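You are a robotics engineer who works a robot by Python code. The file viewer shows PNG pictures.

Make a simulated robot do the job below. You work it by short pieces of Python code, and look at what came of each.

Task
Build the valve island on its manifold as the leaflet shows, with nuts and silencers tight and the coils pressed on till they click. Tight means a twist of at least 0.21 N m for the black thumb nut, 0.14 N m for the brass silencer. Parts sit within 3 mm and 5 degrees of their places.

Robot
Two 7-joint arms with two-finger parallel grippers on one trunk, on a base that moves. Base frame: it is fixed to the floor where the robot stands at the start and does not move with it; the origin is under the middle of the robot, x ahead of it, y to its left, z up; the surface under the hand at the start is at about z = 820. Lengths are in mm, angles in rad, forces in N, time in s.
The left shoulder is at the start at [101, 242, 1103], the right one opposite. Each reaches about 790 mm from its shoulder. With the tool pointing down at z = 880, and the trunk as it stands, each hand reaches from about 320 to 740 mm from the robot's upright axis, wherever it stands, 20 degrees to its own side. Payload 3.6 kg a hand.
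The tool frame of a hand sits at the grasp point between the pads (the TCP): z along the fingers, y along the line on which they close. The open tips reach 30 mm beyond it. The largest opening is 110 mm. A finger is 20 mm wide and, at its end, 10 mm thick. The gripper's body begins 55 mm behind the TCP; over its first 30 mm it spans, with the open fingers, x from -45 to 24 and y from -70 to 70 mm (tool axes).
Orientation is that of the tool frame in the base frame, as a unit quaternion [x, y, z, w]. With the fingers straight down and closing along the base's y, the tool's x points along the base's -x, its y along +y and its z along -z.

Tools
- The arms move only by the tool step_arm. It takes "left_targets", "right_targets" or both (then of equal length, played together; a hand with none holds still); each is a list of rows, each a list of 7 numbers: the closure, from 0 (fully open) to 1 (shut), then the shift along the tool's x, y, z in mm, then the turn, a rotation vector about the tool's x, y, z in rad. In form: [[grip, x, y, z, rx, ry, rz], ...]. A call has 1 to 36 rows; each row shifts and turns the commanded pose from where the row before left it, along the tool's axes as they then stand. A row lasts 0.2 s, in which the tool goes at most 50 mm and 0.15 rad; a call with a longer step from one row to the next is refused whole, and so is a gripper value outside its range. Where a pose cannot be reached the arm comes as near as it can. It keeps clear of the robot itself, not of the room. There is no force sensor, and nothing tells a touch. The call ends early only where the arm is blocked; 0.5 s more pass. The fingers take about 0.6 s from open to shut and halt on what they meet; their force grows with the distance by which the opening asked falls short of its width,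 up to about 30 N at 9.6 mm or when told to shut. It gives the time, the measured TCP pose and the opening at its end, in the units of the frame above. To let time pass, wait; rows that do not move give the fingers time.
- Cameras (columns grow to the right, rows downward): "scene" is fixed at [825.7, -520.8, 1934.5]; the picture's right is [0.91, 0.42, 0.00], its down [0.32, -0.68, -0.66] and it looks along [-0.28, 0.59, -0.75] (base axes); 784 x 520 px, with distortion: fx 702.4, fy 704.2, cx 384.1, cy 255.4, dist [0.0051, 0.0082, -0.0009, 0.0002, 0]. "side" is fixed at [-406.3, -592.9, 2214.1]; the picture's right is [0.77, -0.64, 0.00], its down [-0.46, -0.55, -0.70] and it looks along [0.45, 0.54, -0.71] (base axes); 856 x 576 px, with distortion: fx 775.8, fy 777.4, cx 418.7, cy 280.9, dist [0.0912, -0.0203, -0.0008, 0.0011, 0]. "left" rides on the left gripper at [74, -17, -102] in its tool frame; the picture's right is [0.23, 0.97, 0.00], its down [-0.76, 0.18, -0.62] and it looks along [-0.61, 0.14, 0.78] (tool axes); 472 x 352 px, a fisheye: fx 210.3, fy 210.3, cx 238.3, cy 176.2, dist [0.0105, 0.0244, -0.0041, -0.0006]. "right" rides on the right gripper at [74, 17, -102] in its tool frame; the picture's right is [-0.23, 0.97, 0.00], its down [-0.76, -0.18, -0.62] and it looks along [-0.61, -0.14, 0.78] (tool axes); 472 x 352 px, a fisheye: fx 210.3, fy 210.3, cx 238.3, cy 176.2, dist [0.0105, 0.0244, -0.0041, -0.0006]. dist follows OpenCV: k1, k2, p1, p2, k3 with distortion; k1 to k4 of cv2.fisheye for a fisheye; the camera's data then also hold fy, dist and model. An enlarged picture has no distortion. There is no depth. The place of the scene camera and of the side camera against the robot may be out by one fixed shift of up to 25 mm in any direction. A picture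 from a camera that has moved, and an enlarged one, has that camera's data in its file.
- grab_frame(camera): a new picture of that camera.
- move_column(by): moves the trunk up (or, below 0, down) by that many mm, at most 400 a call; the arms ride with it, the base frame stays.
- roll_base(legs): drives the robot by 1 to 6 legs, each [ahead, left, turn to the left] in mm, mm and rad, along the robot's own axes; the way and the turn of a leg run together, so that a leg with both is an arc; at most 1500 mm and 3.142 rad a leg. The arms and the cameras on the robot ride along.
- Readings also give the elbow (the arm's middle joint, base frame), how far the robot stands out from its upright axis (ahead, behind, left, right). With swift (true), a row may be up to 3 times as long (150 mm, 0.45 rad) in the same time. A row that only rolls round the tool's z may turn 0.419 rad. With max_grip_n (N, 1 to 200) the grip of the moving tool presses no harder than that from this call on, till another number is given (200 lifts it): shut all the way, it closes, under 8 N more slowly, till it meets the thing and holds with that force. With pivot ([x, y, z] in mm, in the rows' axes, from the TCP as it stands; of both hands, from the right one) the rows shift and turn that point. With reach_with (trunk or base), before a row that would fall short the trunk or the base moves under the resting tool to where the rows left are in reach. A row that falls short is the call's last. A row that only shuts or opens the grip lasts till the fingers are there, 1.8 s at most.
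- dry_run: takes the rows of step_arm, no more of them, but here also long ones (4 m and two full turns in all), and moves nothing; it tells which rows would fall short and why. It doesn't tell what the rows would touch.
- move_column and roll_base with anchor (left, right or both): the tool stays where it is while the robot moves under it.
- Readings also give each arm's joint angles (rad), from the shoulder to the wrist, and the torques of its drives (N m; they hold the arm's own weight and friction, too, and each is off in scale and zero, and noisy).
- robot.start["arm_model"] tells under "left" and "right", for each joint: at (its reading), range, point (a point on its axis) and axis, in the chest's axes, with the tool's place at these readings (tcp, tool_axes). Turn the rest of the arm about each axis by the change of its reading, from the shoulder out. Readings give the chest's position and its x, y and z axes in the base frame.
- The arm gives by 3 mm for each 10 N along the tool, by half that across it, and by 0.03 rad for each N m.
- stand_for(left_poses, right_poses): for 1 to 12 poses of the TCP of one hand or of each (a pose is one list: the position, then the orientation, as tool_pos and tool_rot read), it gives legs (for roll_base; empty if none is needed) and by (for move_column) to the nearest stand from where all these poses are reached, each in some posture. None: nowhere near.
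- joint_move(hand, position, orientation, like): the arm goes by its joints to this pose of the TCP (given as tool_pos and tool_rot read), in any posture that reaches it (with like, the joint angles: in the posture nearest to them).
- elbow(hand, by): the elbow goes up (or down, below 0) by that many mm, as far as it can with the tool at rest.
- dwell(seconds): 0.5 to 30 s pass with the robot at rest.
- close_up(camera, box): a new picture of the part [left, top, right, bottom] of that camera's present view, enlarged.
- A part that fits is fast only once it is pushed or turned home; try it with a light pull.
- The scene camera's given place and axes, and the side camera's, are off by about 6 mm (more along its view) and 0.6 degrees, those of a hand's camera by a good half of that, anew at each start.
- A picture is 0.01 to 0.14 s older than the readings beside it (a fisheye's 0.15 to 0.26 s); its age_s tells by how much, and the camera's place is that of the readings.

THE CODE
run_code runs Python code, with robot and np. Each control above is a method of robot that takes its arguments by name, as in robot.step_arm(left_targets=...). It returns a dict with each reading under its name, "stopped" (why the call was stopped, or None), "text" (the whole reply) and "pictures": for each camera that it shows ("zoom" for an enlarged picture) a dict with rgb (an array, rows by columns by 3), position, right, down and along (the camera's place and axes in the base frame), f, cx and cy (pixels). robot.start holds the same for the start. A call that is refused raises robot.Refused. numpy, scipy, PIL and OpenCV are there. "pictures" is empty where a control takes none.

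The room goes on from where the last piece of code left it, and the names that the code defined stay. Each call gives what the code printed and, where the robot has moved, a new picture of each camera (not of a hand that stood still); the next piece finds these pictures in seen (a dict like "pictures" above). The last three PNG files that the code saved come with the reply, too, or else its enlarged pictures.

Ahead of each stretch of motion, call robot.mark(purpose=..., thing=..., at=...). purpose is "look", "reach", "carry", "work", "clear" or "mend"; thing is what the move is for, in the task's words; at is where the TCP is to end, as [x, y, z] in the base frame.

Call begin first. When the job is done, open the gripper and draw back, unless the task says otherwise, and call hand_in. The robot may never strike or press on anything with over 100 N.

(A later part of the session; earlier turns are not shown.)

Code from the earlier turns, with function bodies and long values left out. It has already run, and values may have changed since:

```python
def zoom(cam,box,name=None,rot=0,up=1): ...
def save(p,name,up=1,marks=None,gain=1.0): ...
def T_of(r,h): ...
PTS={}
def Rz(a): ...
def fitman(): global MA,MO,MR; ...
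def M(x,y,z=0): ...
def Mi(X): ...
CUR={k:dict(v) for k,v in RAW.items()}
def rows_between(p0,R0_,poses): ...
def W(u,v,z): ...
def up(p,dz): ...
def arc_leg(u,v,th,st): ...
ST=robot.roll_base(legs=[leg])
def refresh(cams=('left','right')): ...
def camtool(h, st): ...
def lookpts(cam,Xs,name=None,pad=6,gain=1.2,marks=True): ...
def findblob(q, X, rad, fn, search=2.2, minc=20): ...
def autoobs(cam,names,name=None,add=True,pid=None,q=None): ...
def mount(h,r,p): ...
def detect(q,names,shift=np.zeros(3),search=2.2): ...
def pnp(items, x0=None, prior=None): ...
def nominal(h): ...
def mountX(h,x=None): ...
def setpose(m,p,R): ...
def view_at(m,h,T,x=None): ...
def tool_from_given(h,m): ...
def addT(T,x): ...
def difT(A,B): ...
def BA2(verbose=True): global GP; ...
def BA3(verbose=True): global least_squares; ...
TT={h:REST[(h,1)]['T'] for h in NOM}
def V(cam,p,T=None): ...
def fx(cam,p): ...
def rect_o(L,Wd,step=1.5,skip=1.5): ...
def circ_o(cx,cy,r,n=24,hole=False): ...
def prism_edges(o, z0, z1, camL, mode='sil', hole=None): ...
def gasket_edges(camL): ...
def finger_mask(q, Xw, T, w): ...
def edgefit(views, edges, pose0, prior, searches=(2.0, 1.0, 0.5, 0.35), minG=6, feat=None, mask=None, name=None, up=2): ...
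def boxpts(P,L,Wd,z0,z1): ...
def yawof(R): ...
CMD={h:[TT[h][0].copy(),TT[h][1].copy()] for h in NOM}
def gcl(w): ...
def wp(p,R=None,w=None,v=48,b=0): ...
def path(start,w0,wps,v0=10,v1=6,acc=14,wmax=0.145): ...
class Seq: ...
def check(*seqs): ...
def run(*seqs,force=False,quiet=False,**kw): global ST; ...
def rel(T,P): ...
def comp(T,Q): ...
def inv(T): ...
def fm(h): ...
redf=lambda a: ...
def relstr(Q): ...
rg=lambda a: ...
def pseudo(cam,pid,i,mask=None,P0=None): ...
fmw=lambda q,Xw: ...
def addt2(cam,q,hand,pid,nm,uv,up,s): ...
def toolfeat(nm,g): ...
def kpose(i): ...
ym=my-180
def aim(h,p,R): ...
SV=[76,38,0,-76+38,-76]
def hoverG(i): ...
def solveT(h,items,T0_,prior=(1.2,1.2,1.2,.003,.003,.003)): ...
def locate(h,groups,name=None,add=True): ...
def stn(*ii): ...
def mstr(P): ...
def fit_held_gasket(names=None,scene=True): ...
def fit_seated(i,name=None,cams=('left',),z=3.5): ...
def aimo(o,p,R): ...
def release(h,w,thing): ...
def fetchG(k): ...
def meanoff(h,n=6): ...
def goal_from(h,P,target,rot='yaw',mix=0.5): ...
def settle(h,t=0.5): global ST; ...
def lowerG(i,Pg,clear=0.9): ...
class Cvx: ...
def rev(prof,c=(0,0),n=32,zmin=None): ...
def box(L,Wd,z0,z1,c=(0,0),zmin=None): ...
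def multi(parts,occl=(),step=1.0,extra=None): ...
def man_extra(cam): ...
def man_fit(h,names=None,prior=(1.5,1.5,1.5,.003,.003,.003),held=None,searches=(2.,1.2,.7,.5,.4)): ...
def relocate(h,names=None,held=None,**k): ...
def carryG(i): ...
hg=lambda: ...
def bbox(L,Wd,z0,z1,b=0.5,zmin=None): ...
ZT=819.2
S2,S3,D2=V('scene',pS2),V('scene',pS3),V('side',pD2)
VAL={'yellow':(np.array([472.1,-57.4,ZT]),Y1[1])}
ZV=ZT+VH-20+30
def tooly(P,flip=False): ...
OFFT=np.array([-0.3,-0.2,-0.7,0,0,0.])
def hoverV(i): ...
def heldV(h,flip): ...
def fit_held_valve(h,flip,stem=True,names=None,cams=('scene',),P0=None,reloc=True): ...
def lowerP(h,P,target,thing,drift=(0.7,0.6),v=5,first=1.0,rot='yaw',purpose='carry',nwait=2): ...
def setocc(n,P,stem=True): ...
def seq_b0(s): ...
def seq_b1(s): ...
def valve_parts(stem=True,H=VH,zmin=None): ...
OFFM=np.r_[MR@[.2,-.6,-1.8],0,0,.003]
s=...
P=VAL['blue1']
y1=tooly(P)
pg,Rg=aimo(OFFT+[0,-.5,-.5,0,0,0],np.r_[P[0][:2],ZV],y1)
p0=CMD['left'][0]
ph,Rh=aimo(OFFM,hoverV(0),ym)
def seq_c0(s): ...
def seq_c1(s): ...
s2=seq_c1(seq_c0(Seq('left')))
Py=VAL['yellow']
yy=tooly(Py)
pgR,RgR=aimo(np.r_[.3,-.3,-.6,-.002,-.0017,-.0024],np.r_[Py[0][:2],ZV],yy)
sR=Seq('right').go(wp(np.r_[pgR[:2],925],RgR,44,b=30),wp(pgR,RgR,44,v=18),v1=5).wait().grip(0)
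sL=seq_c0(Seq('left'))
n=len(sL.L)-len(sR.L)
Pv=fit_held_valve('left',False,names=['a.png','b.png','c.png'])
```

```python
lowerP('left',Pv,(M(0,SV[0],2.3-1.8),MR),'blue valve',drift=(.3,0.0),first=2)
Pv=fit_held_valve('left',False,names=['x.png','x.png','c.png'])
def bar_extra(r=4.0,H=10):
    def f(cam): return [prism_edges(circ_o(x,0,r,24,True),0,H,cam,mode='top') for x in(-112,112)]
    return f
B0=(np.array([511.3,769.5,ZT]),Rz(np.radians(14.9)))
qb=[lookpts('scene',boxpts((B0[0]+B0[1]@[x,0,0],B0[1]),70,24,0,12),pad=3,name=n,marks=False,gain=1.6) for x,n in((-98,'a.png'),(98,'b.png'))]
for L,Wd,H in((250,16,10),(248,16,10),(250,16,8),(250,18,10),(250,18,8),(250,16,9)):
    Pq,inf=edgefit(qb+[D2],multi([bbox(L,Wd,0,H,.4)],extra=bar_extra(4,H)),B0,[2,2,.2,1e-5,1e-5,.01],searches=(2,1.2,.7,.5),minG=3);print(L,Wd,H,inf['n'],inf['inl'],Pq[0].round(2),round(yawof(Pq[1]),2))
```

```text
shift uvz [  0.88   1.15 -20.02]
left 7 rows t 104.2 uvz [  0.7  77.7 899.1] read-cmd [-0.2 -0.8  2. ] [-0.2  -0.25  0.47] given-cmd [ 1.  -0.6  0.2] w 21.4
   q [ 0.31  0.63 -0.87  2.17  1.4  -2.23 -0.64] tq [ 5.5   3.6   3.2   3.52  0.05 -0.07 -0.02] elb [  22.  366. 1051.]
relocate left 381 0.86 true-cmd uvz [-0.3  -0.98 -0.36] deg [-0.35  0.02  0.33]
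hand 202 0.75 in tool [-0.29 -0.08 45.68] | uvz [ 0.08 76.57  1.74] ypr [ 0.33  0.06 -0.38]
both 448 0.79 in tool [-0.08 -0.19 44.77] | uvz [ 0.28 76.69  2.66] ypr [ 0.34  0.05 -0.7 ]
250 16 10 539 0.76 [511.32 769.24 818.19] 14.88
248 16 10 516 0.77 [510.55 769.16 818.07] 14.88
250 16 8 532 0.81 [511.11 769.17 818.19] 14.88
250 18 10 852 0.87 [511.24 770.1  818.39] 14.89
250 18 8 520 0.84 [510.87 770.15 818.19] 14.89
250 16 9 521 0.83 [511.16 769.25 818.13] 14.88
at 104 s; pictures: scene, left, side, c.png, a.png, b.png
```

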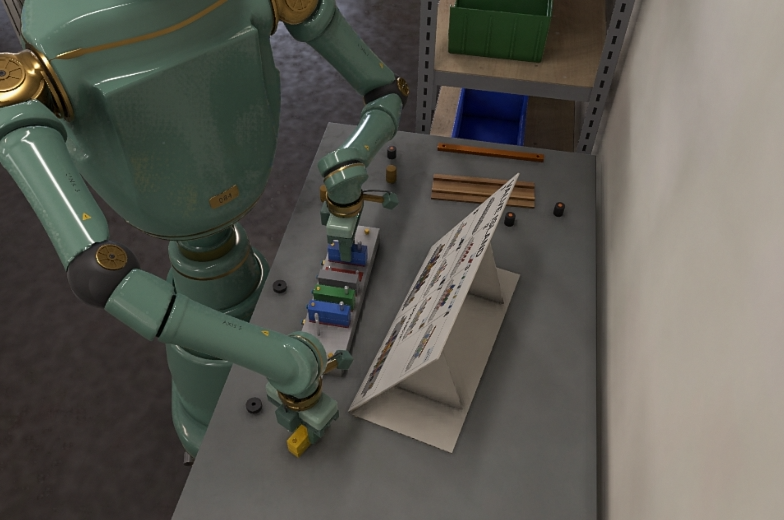

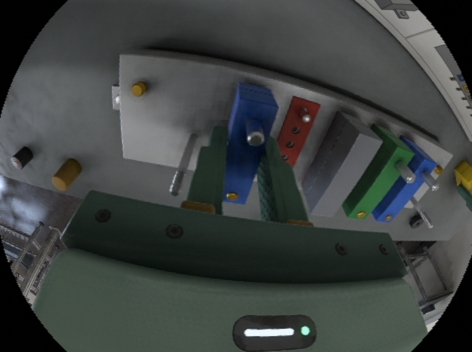

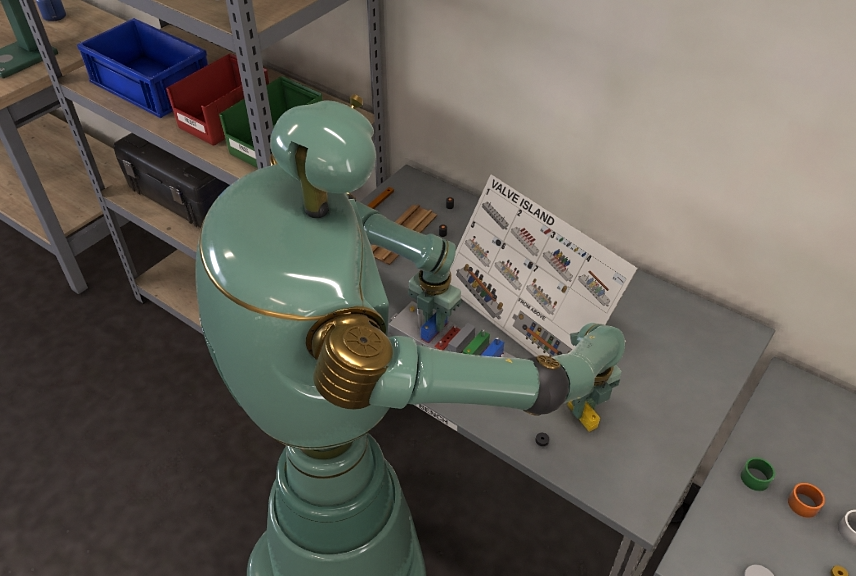

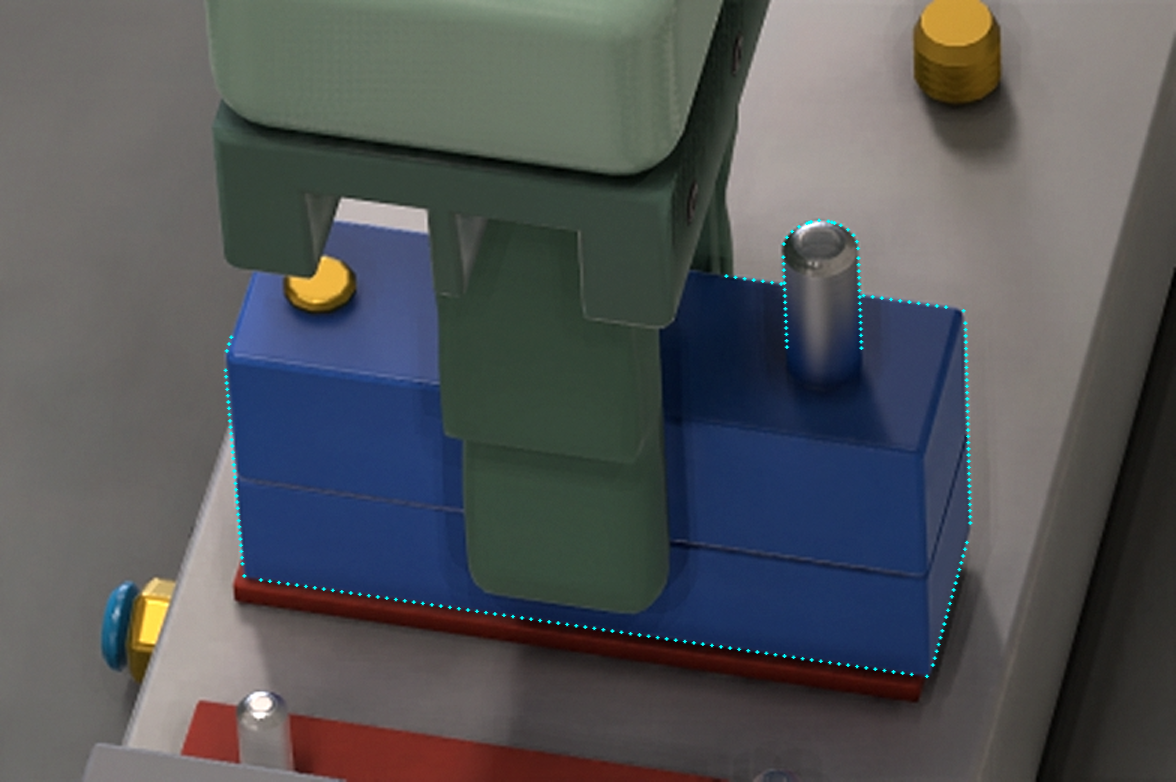

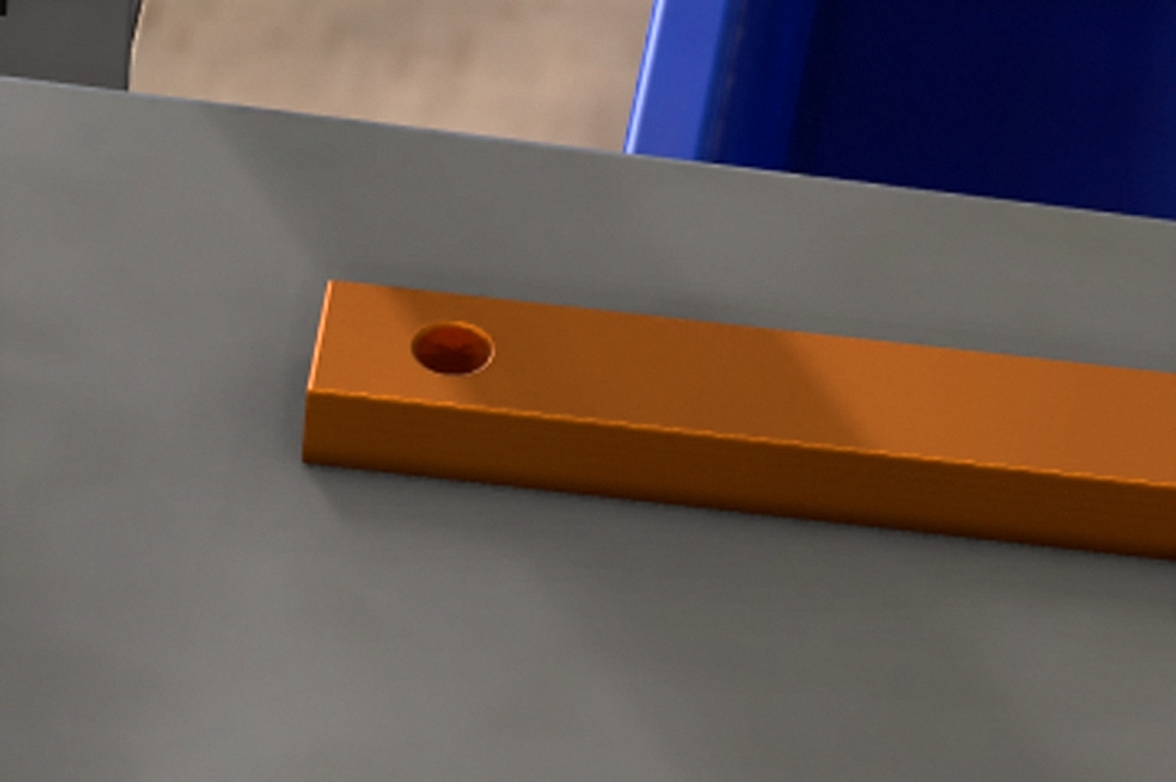

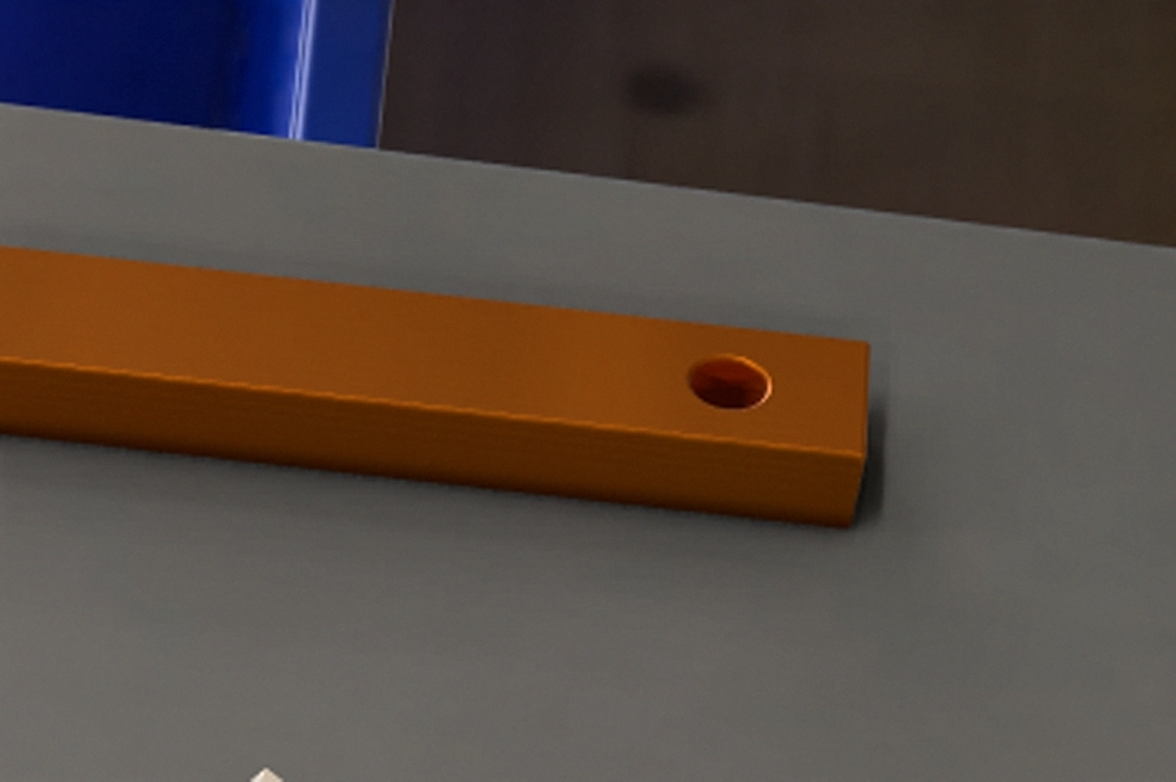

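```python
setocc('blue1',(M(0.2,76.6,2.3),MR))
release('left',27,'blue valve')
BAR=(np.array([511.2,769.8,ZT]),Rz(np.radians(14.88)));ybar=14.88-180;ZB=ZT+2+30
pb,Rb=aimo(np.r_[-.3,-.6,-1.5,0,0,.002],np.r_[BAR[0][:2],ZB+14],ybar);p0=CMD['left'][0]
sL=Seq('left').go(wp(np.r_[p0[:2],958],v=26,b=16,w=27),wp(W(60,170,960),None,34,b=60),wp(np.r_[pb[:2],915],Rb,38,b=40),wp(pb,Rb,38,v=22),v1=4).wait(2)
ph,Rh=aimo(np.r_[0,-.5,-1.5,0,0,0],hoverV(1),ym);p1=CMD['right'][0]
sR=Seq('right').go(wp(up(p1,70),v=24,b=35),wp(W(8,-190,982),yy-20,b=50),wp(W(0,-20,982),Rh,b=30),wp(np.r_[ph[:2],978],Rh,b=22),wp(ph,Rh,v=20),v1=3).wait(2)
print(len(sL.L),len(sR.L),check(sL,sR))
print([ (Mi(a[1])[:2].round(0).tolist(),Mi(b[1])[:2].round(0).tolist(),round(b[1][2])) for a,b in zip(sL.L,sR.L)])
robot.mark(purpose='carry',thing='yellow valve',at=list(map(float,M(0,SV[1],48))))
run(sL,sR)
Pv=fit_held_valve('right',False,names=['a.png','b.png','c.png'],cams=('scene',))
```

```text
18 19 (19, 'every row is in reach')
[([1.0, 78.0], [17.0, -300.0], 881), ([1.0, 78.0], [17.0, -300.0], 904), ([9.0, 91.0], [16.0, -294.0], 926), ([30.0, 124.0], [15.0, -276.0], 945), ([56.0, 164.0], [12.0, -241.0], 960), ([80.0, 205.0], [9.0, -201.0], 974), ([104.0, 245.0], [7.0, -166.0], 981), ([128.0, 286.0], [5.0, -135.0], 982), ([152.0, 327.0], [4.0, -105.0], 982), ([176.0, 367.0], [3.0, -75.0], 982), ([200.0, 408.0], [1.0, -45.0], 982), ([223.0, 448.0], [0.0, -7.0], 981), ([241.0, 478.0], [0.0, 24.0], 978), ([248.0, 491.0], [0.0, 38.0], 964), ([251.0, 495.0], [0.0, 38.0], 945), ([251.0, 495.0], [0.0, 38.0], 927), ([251.0, 495.0], [0.0, 38.0], 919), ([251.0, 495.0], [0.0, 38.0], 919)]
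left 19 rows t 109.1 uvz [250.6 494.9 866.7] read-cmd [-2.3 -1.4 -1.4] [-0.13  0.1   0.05] given-cmd [-0.4 -0.9 -0.4] w 37.3
   q [-0.52  1.1   0.31  1.32  1.65 -1.4  -2.45] tq [ 1.64 13.61  6.7   1.66 -0.09  0.04  0.01] elb [ -13.  538. 1172.]
right 19 rows t 109.1 uvz [  0.1  38.5 918.8] read-cmd [-0.9 -1.6  1.1] [0.23 0.03 0.35] given-cmd [-1.7 -1.8 -0.6] w 21.5
   q [ 1.25 -0.23 -1.84  1.37 -2.38  1.59  0.55] tq [12.51 -3.32  7.19  1.81 -0.06  0.03 -0.04] elb [-170. -184. 1183.]
relocate right 292 0.91 true-cmd uvz [-0.6   0.55 -0.47] deg [ 0.02 -0.25  0.3 ]
hand 207 0.93 in tool [ 0.32 -0.05 44.91] | uvz [ 0.03 39.1  22.12] ypr [ 0.05 -0.29 -0.04]
both 431 0.85 in tool [ 0.29 -0.04 44.68] | uvz [ 0.01 39.09 22.34] ypr [ 0.06 -0.28 -0.04]
at 109 s; pictures: scene, right, left, side, a.png, b.png, c.png
```

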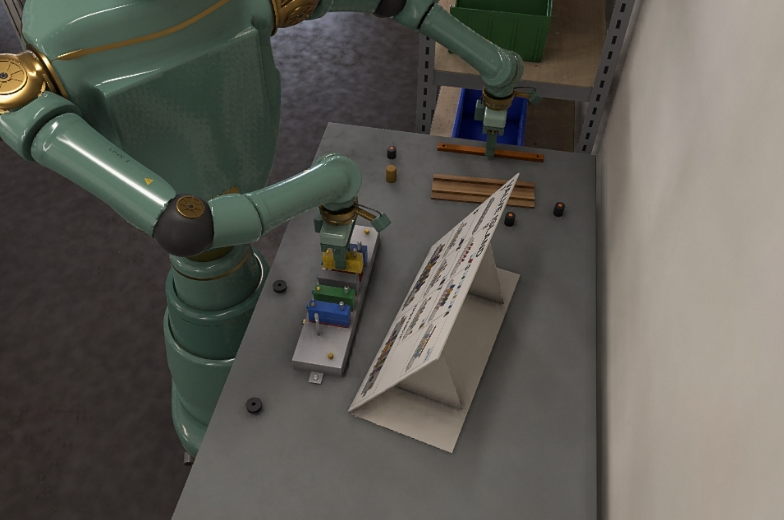

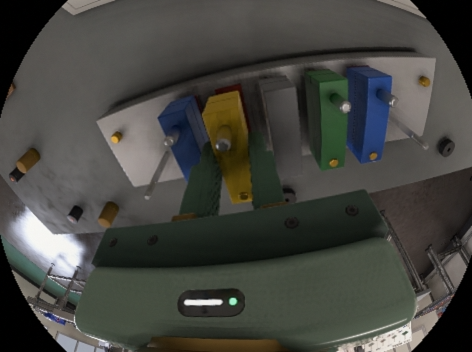

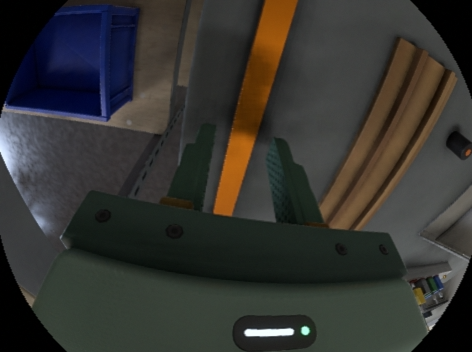

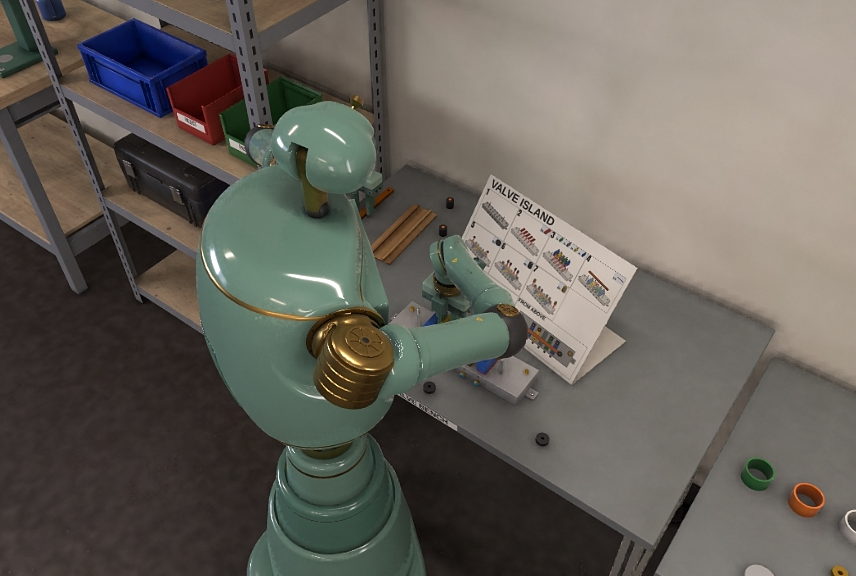

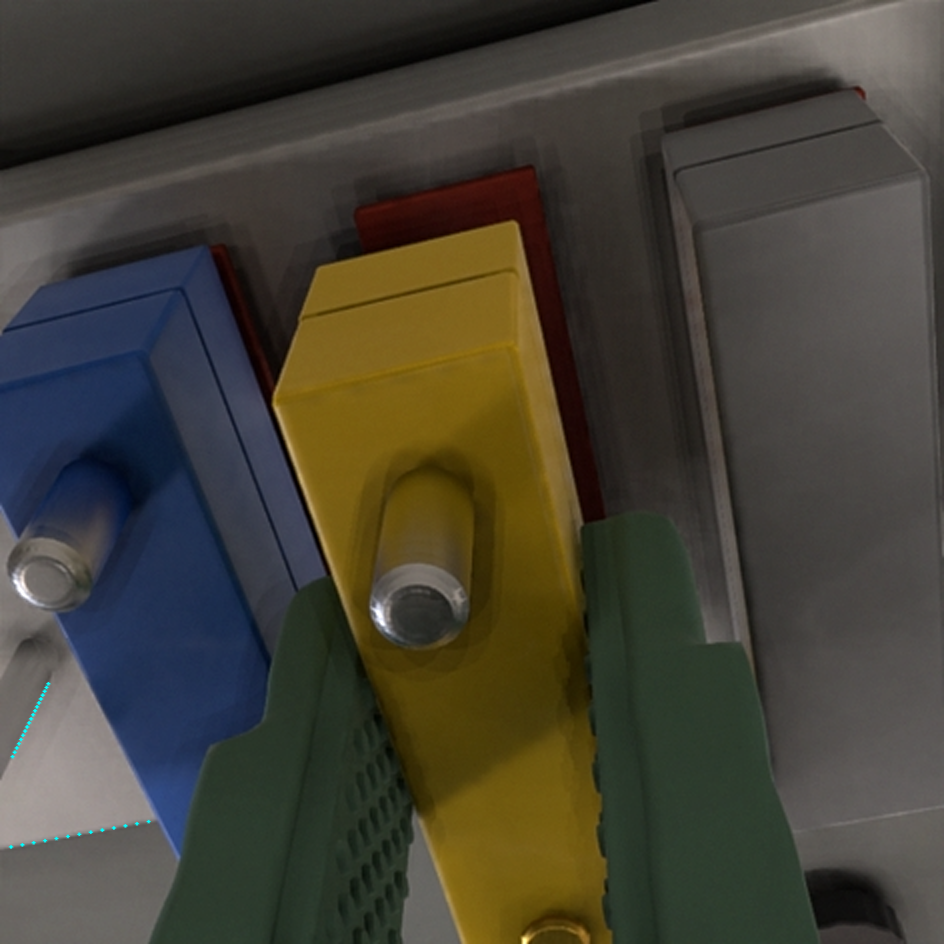

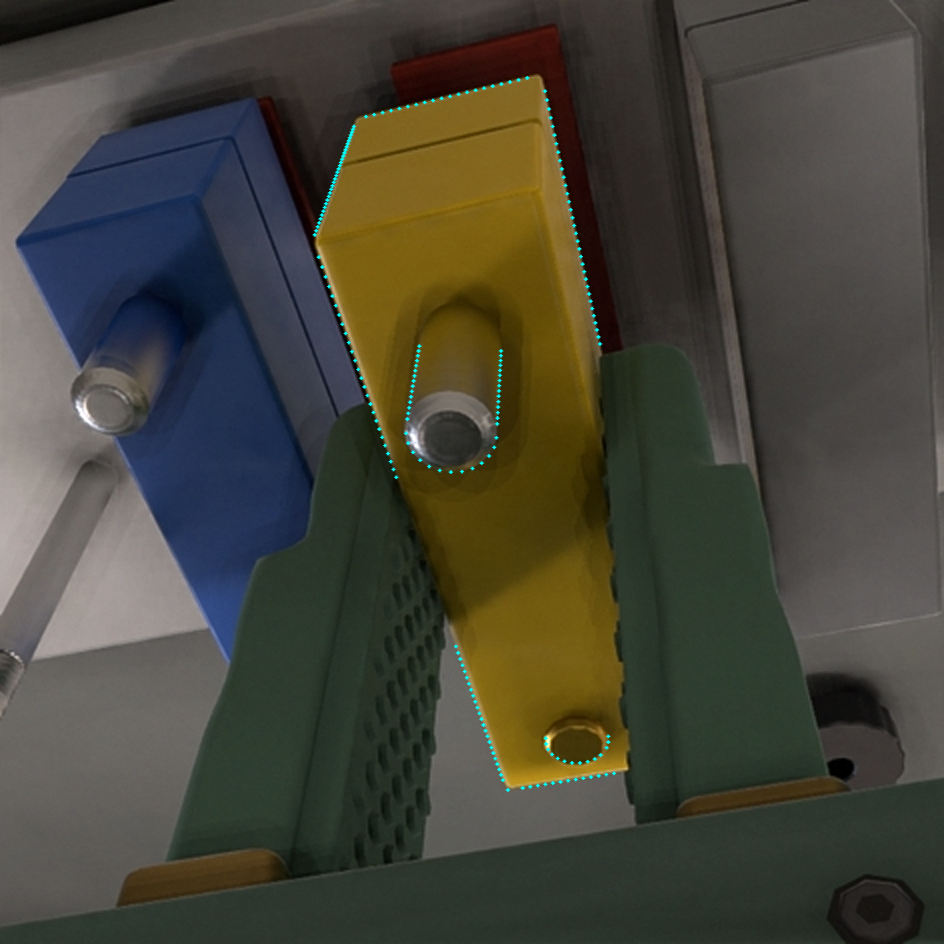

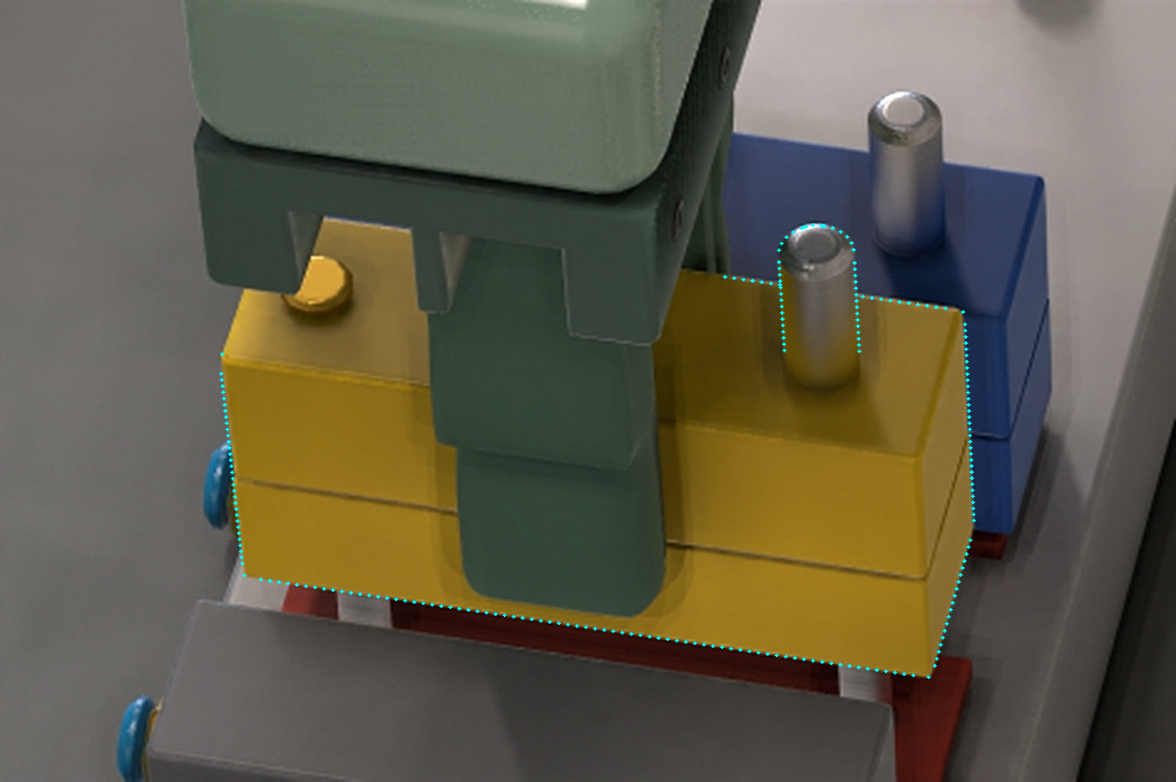

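```python
lowerP('right',Pv,(M(0,SV[1],2.3-1.8),MR),'yellow valve',drift=(0,0.0),first=2)
Pv=fit_held_valve('right',False,names=['x.png','x.png','c.png'])
refresh(['left']);TT['left']=addT(T_of(ST,'left'),difT(tool_from_given('left',CUR['left']),T_of(ST,'left'))*.4)
ql=lookpts('left',boxpts((BAR[0]+BAR[1]@[10,0,0],BAR[1]),130,24,0,12),pad=3)
qb=[lookpts('scene',boxpts((BAR[0]+BAR[1]@[x,0,0],BAR[1]),70,24,0,12),pad=3) for x in(-98,98)];qd=lookpts('side',boxpts((BAR[0]+BAR[1]@[90,0,0],BAR[1]),80,24,0,12),pad=3)
for L,Wd,H in((250,16,10),(250,18,10),(250,17,10),(250,16,12),(250,18,11),(250,17,11)):
    Pq,inf=edgefit(qb+[D2,qd],multi([bbox(L,Wd,0,H,.4)],extra=bar_extra(4,H)),BAR,[2,2,1,1e-5,1e-5,.01],searches=(2,1.2,.7,.5),minG=3,name=['a.png'] if Wd==18 and H==10 else None)
    Pl,inf2=edgefit([ql],multi([bbox(L,Wd,0,H,.4)]),Pq,[.01,2,2,1e-5,.003,.01],searches=(2,1.2,.7,.5),minG=3,mask=fm('left'),name=['b.png'] if Wd==18 and H==10 else None)
    print(L,Wd,H,inf['n'],inf['inl'],Pq[0].round(2),round(yawof(Pq[1]),2),'| hand',inf2['inl'],inf2['dx'],rel(TT['left'],Pl)[0].round(2))
```

```text
shift uvz [ -0.01  -1.09 -21.84]
right 7 rows t 110.6 uvz [  0.1  37.4 896.9] read-cmd [-1.1 -0.5  2.4] [0.   0.   0.41] given-cmd [-0.2 -1.3  2.2] w 21.5
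   q [ 1.22 -0.24 -1.86  1.31 -2.39  1.56  0.53] tq [10.24 -3.21  5.12  1.23 -0.19 -0.38 -0.03] elb [-175. -179. 1174.]
relocate right 291 0.87 true-cmd uvz [-0.54 -0.09  1.93] deg [ 0.02 -0.    0.38]
hand 207 0.93 in tool [ 0.26 -0.1  44.97] | uvz [-0.17 37.42  2.62] ypr [0.09 0.   0.02]
both 342 0.82 in tool [ 0.35 -0.05 44.73] | uvz [-0.07 37.38  2.86] ypr [0.13 0.01 0.  ]
250 16 10 897 0.73 [510.89 770.64 818.75] 14.86 | hand 0.93 [-0.    -0.325 10.468  0.    -0.032  0.007] [ 1.78 -1.12 36.48]
250 18 10 1071 0.88 [511.37 769.81 818.67] 14.86 | hand 0.91 [ 0.    -1.42  -3.694 -0.    -0.031  0.007] [ 2.06  0.86 50.72]
250 17 10 798 0.67 [511.33 769.51 818.44] 14.84 | hand 0.94 [ 0.    -0.558  1.654  0.     0.02  -0.004] [ 1.93  0.28 45.61]
250 16 12 1070 0.74 [511.59 770.06 817.49] 14.89 | hand 0.94 [ 0.    -0.187  6.89   0.     0.02  -0.005] [ 2.32 -0.54 41.32]
250 18 11 928 0.72 [512.36 771.94 816.25] 14.88 | hand 0.46 [-0.     0.349  2.068  0.    -0.     0.005] [ 3.56 -2.71 47.37]
250 17 11 1064 0.84 [511.26 769.88 818.07] 14.88 | hand 0.92 [-0.    -0.627  2.448  0.    -0.031  0.007] [ 1.96 -0.02 45.18]
at 111 s; pictures: scene, right, side, c.png, a.png, b.png
```

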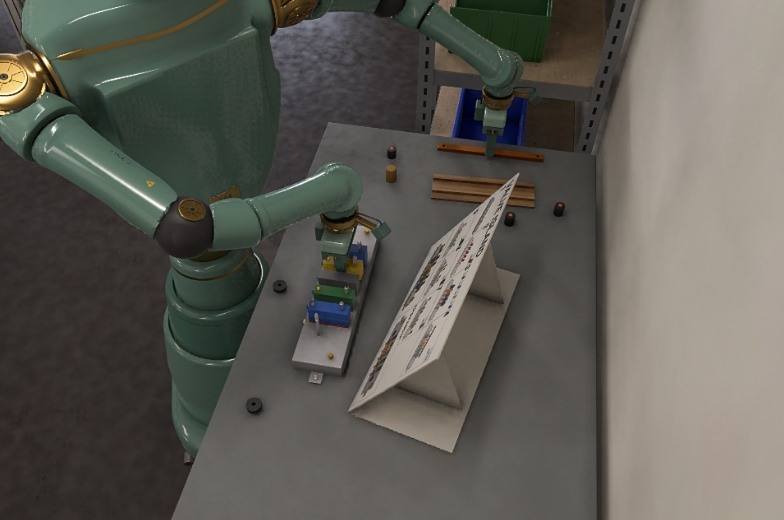

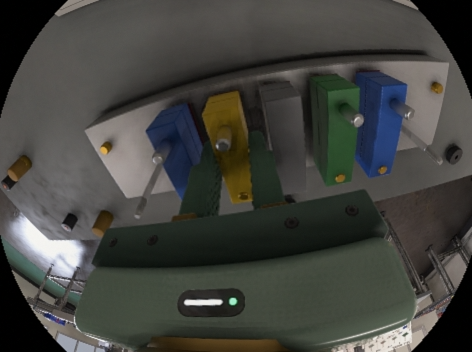

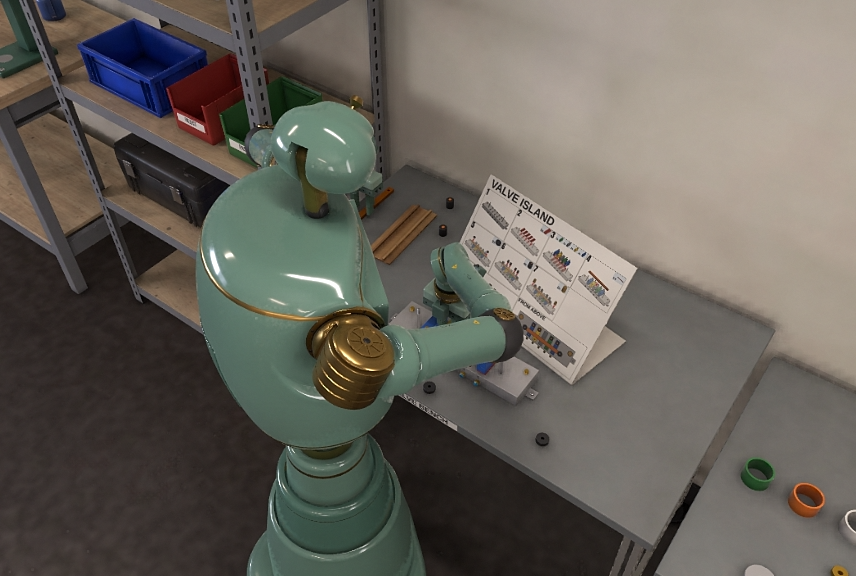

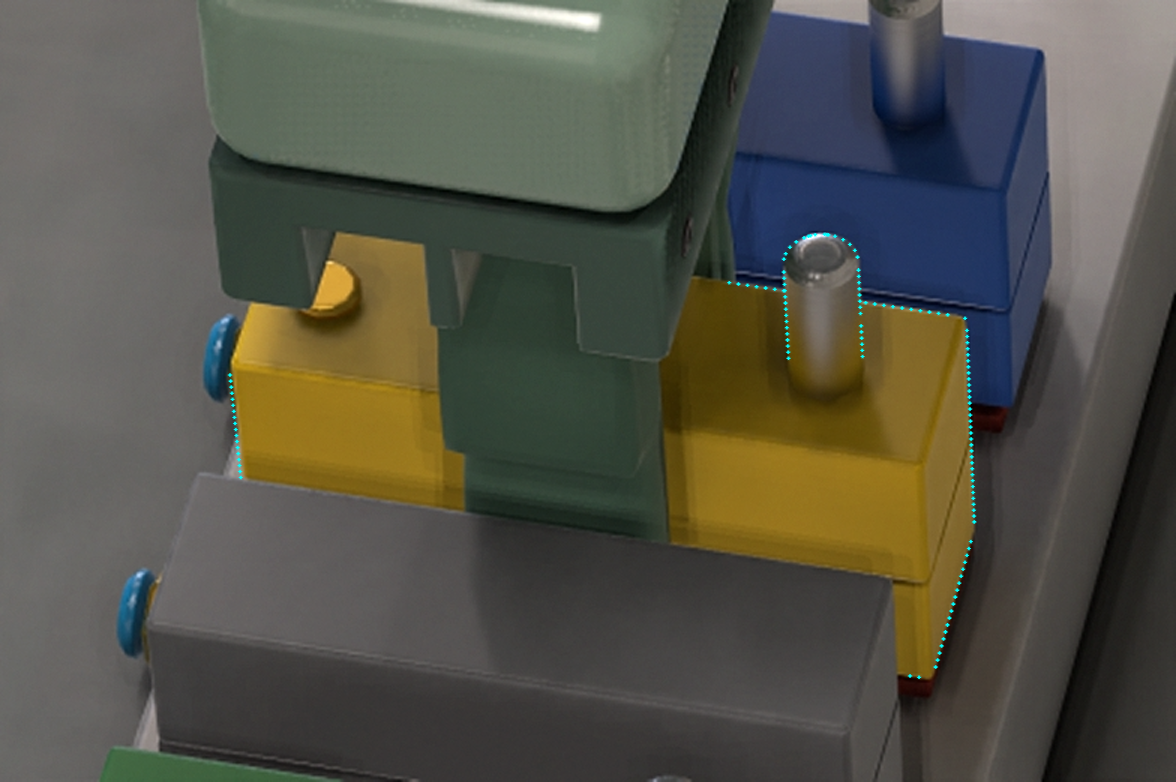

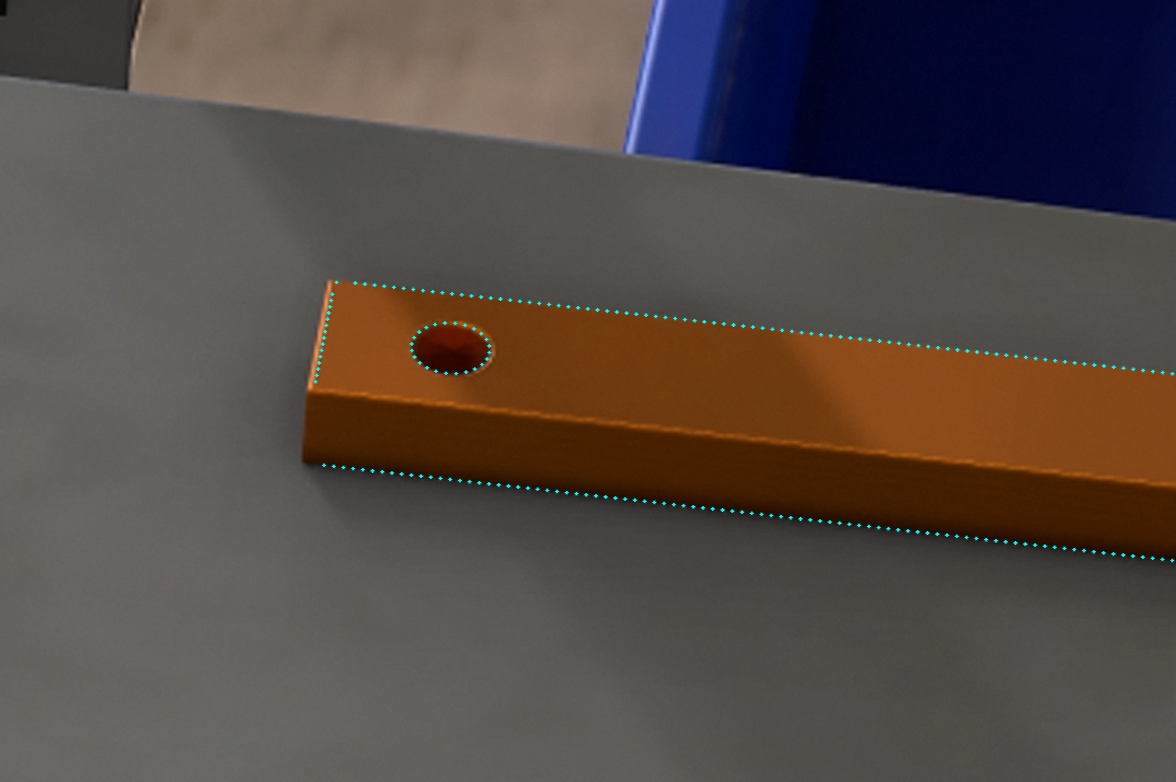

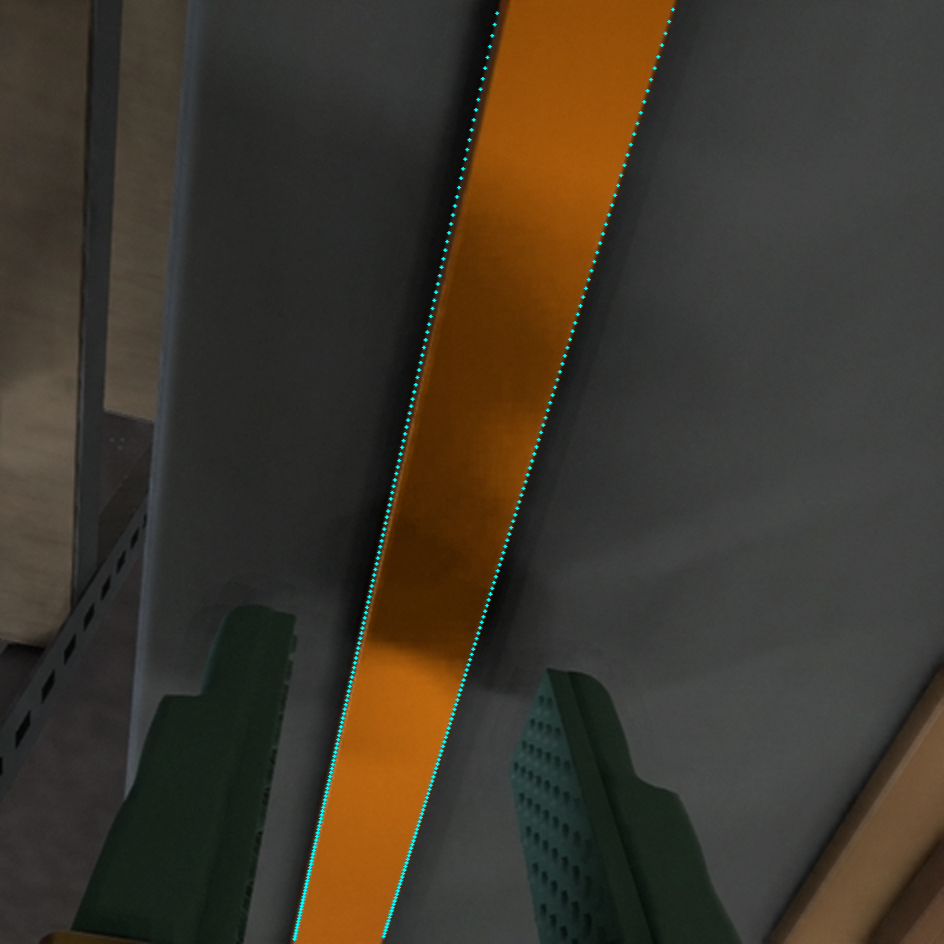

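```python
setocc('yellow',(M(-0.1,37.4,2.3),MR))
def nut_edges(r=15,H=14.5,rh=3.5,zmin=None):
    return multi([rev([(r,0),(r,H)],n=40,zmin=zmin)],step=.8,extra=lambda cam:[prism_edges(circ_o(0,0,rh,24,True),0,H,cam,mode='top')])
NUT={}
for n in('N0','N1'):
    P0=(np.r_[PTS[n][:2],ZT],np.eye(3));vs_=[lookpts(c,boxpts(P0,32,32,0,15),pad=3) for c in('scene','side')]
    for r,H,rh in((15,14,3.5),(14.5,14,3.5),(14.5,15,3.5),(15,15,3.5),(14,14,3.5)):
        Pq,inf=edgefit(vs_,nut_edges(r,H,rh),P0,[2,2,1,1e-5,1e-5,1e-5],searches=(1.5,1,.7,.5),minG=3,name=['a.png','b.png'] if (r,H)==(14.5,14) else None);print(n,r,H,inf['n'],inf['inl'],Pq[0].round(2))
        if (r,H)==(14.5,14): NUT[n]=Pq
```

```text
N0 15 14 199 0.52 [264.48 202.62 818.14]
N0 14.5 14 258 0.54 [265.07 202.59 818.13]
N0 14.5 15 260 0.53 [265.03 202.55 816.95]
N0 15 15 193 0.5 [264.46 202.53 818.18]
N0 14 14 319 0.47 [265.05 201.54 819.09]
N1 15 14 272 0.4 [359.68 -47.43 819.37]
N1 14.5 14 286 0.53 [359.56 -47.08 818.03]
N1 14.5 15 288 0.52 [359.53 -47.11 816.97]
N1 15 15 255 0.56 [358.55 -47.02 818.19]
N1 14 14 320 0.49 [359.5  -47.79 819.09]
at 111 s; pictures: a.png, b.png
```

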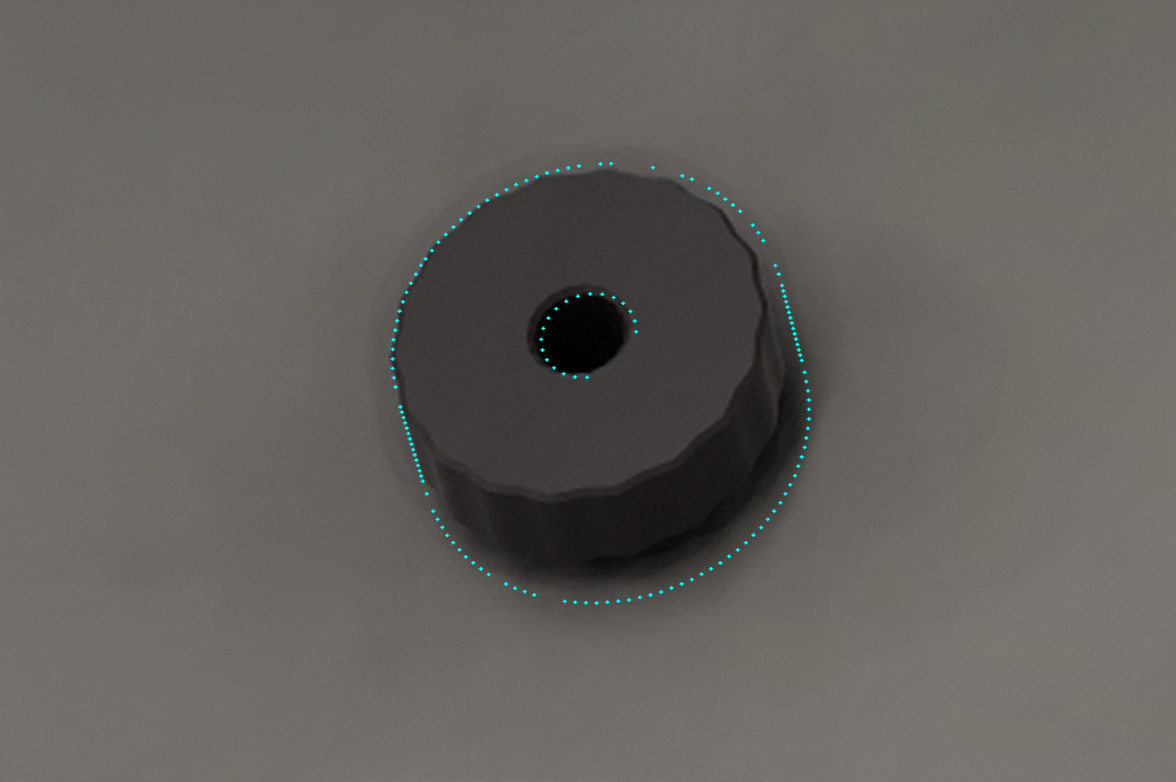

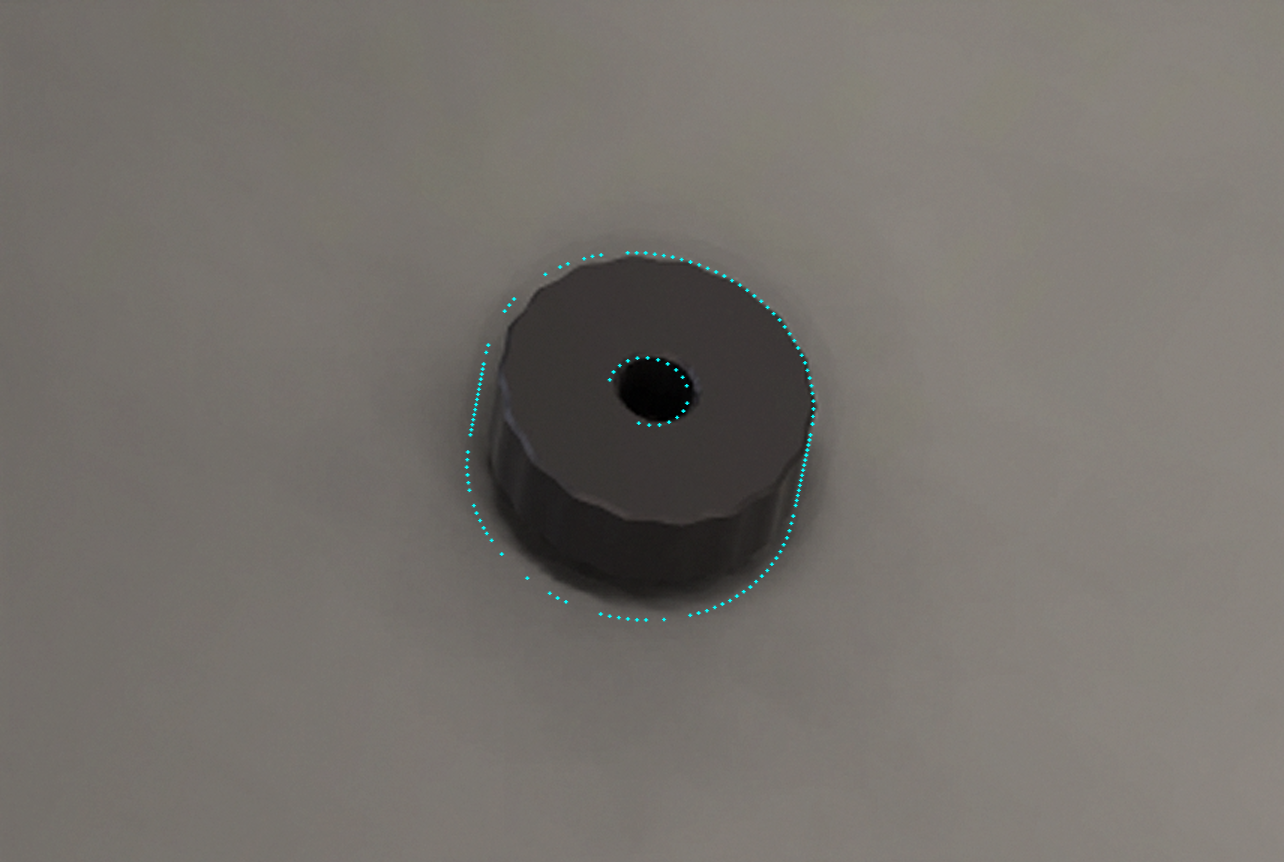

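```python
q1=lookpts('right',boxpts((np.r_[PTS['N1'][:2],ZT],np.eye(3)),32,32,0,15),'a.png',pad=3,gain=2.2,marks=False)
q2=lookpts('left',[[0,0,0]],pad=3) if False else None
p=zoom('side',[492,230,532,257]);save(p,'b.png',1.5,gain=1.4)
def nut_edges(r=13.7,H=14.2,rh=3.3,z0=4.2,zmin=None):
    return multi([rev([(r,z0),(r,H)],n=40,zmin=zmin)],step=.8,extra=lambda cam:[prism_edges(circ_o(0,0,rh,24,True),0,H-.3,cam,mode='top')])
for n in('N0','N1'):
    P0=(np.r_[PTS[n][:2],ZT],np.eye(3));vs_=[lookpts(c,boxpts(P0,32,32,0,15),pad=3) for c in('scene','side')]
    Pq,inf=edgefit(vs_,nut_edges(zmin=6),P0,[2,2,1,1e-5,1e-5,1e-5],searches=(1.5,1,.7,.7),minG=3,name=['c.png']);print(n,inf['n'],inf['inl'],Pq[0].round(2),Mi(Pq[0]).round(1));NUT[n]=Pq
```

```text
N0 146 0.9 [265.07 201.34 819.39] [-123.2    0.1  -31.9]
N1 143 0.93 [359.46 -47.93 819.46] [ -90.4 -264.4  -31.8]
at 111 s; pictures: a.png, b.png, c.png
```

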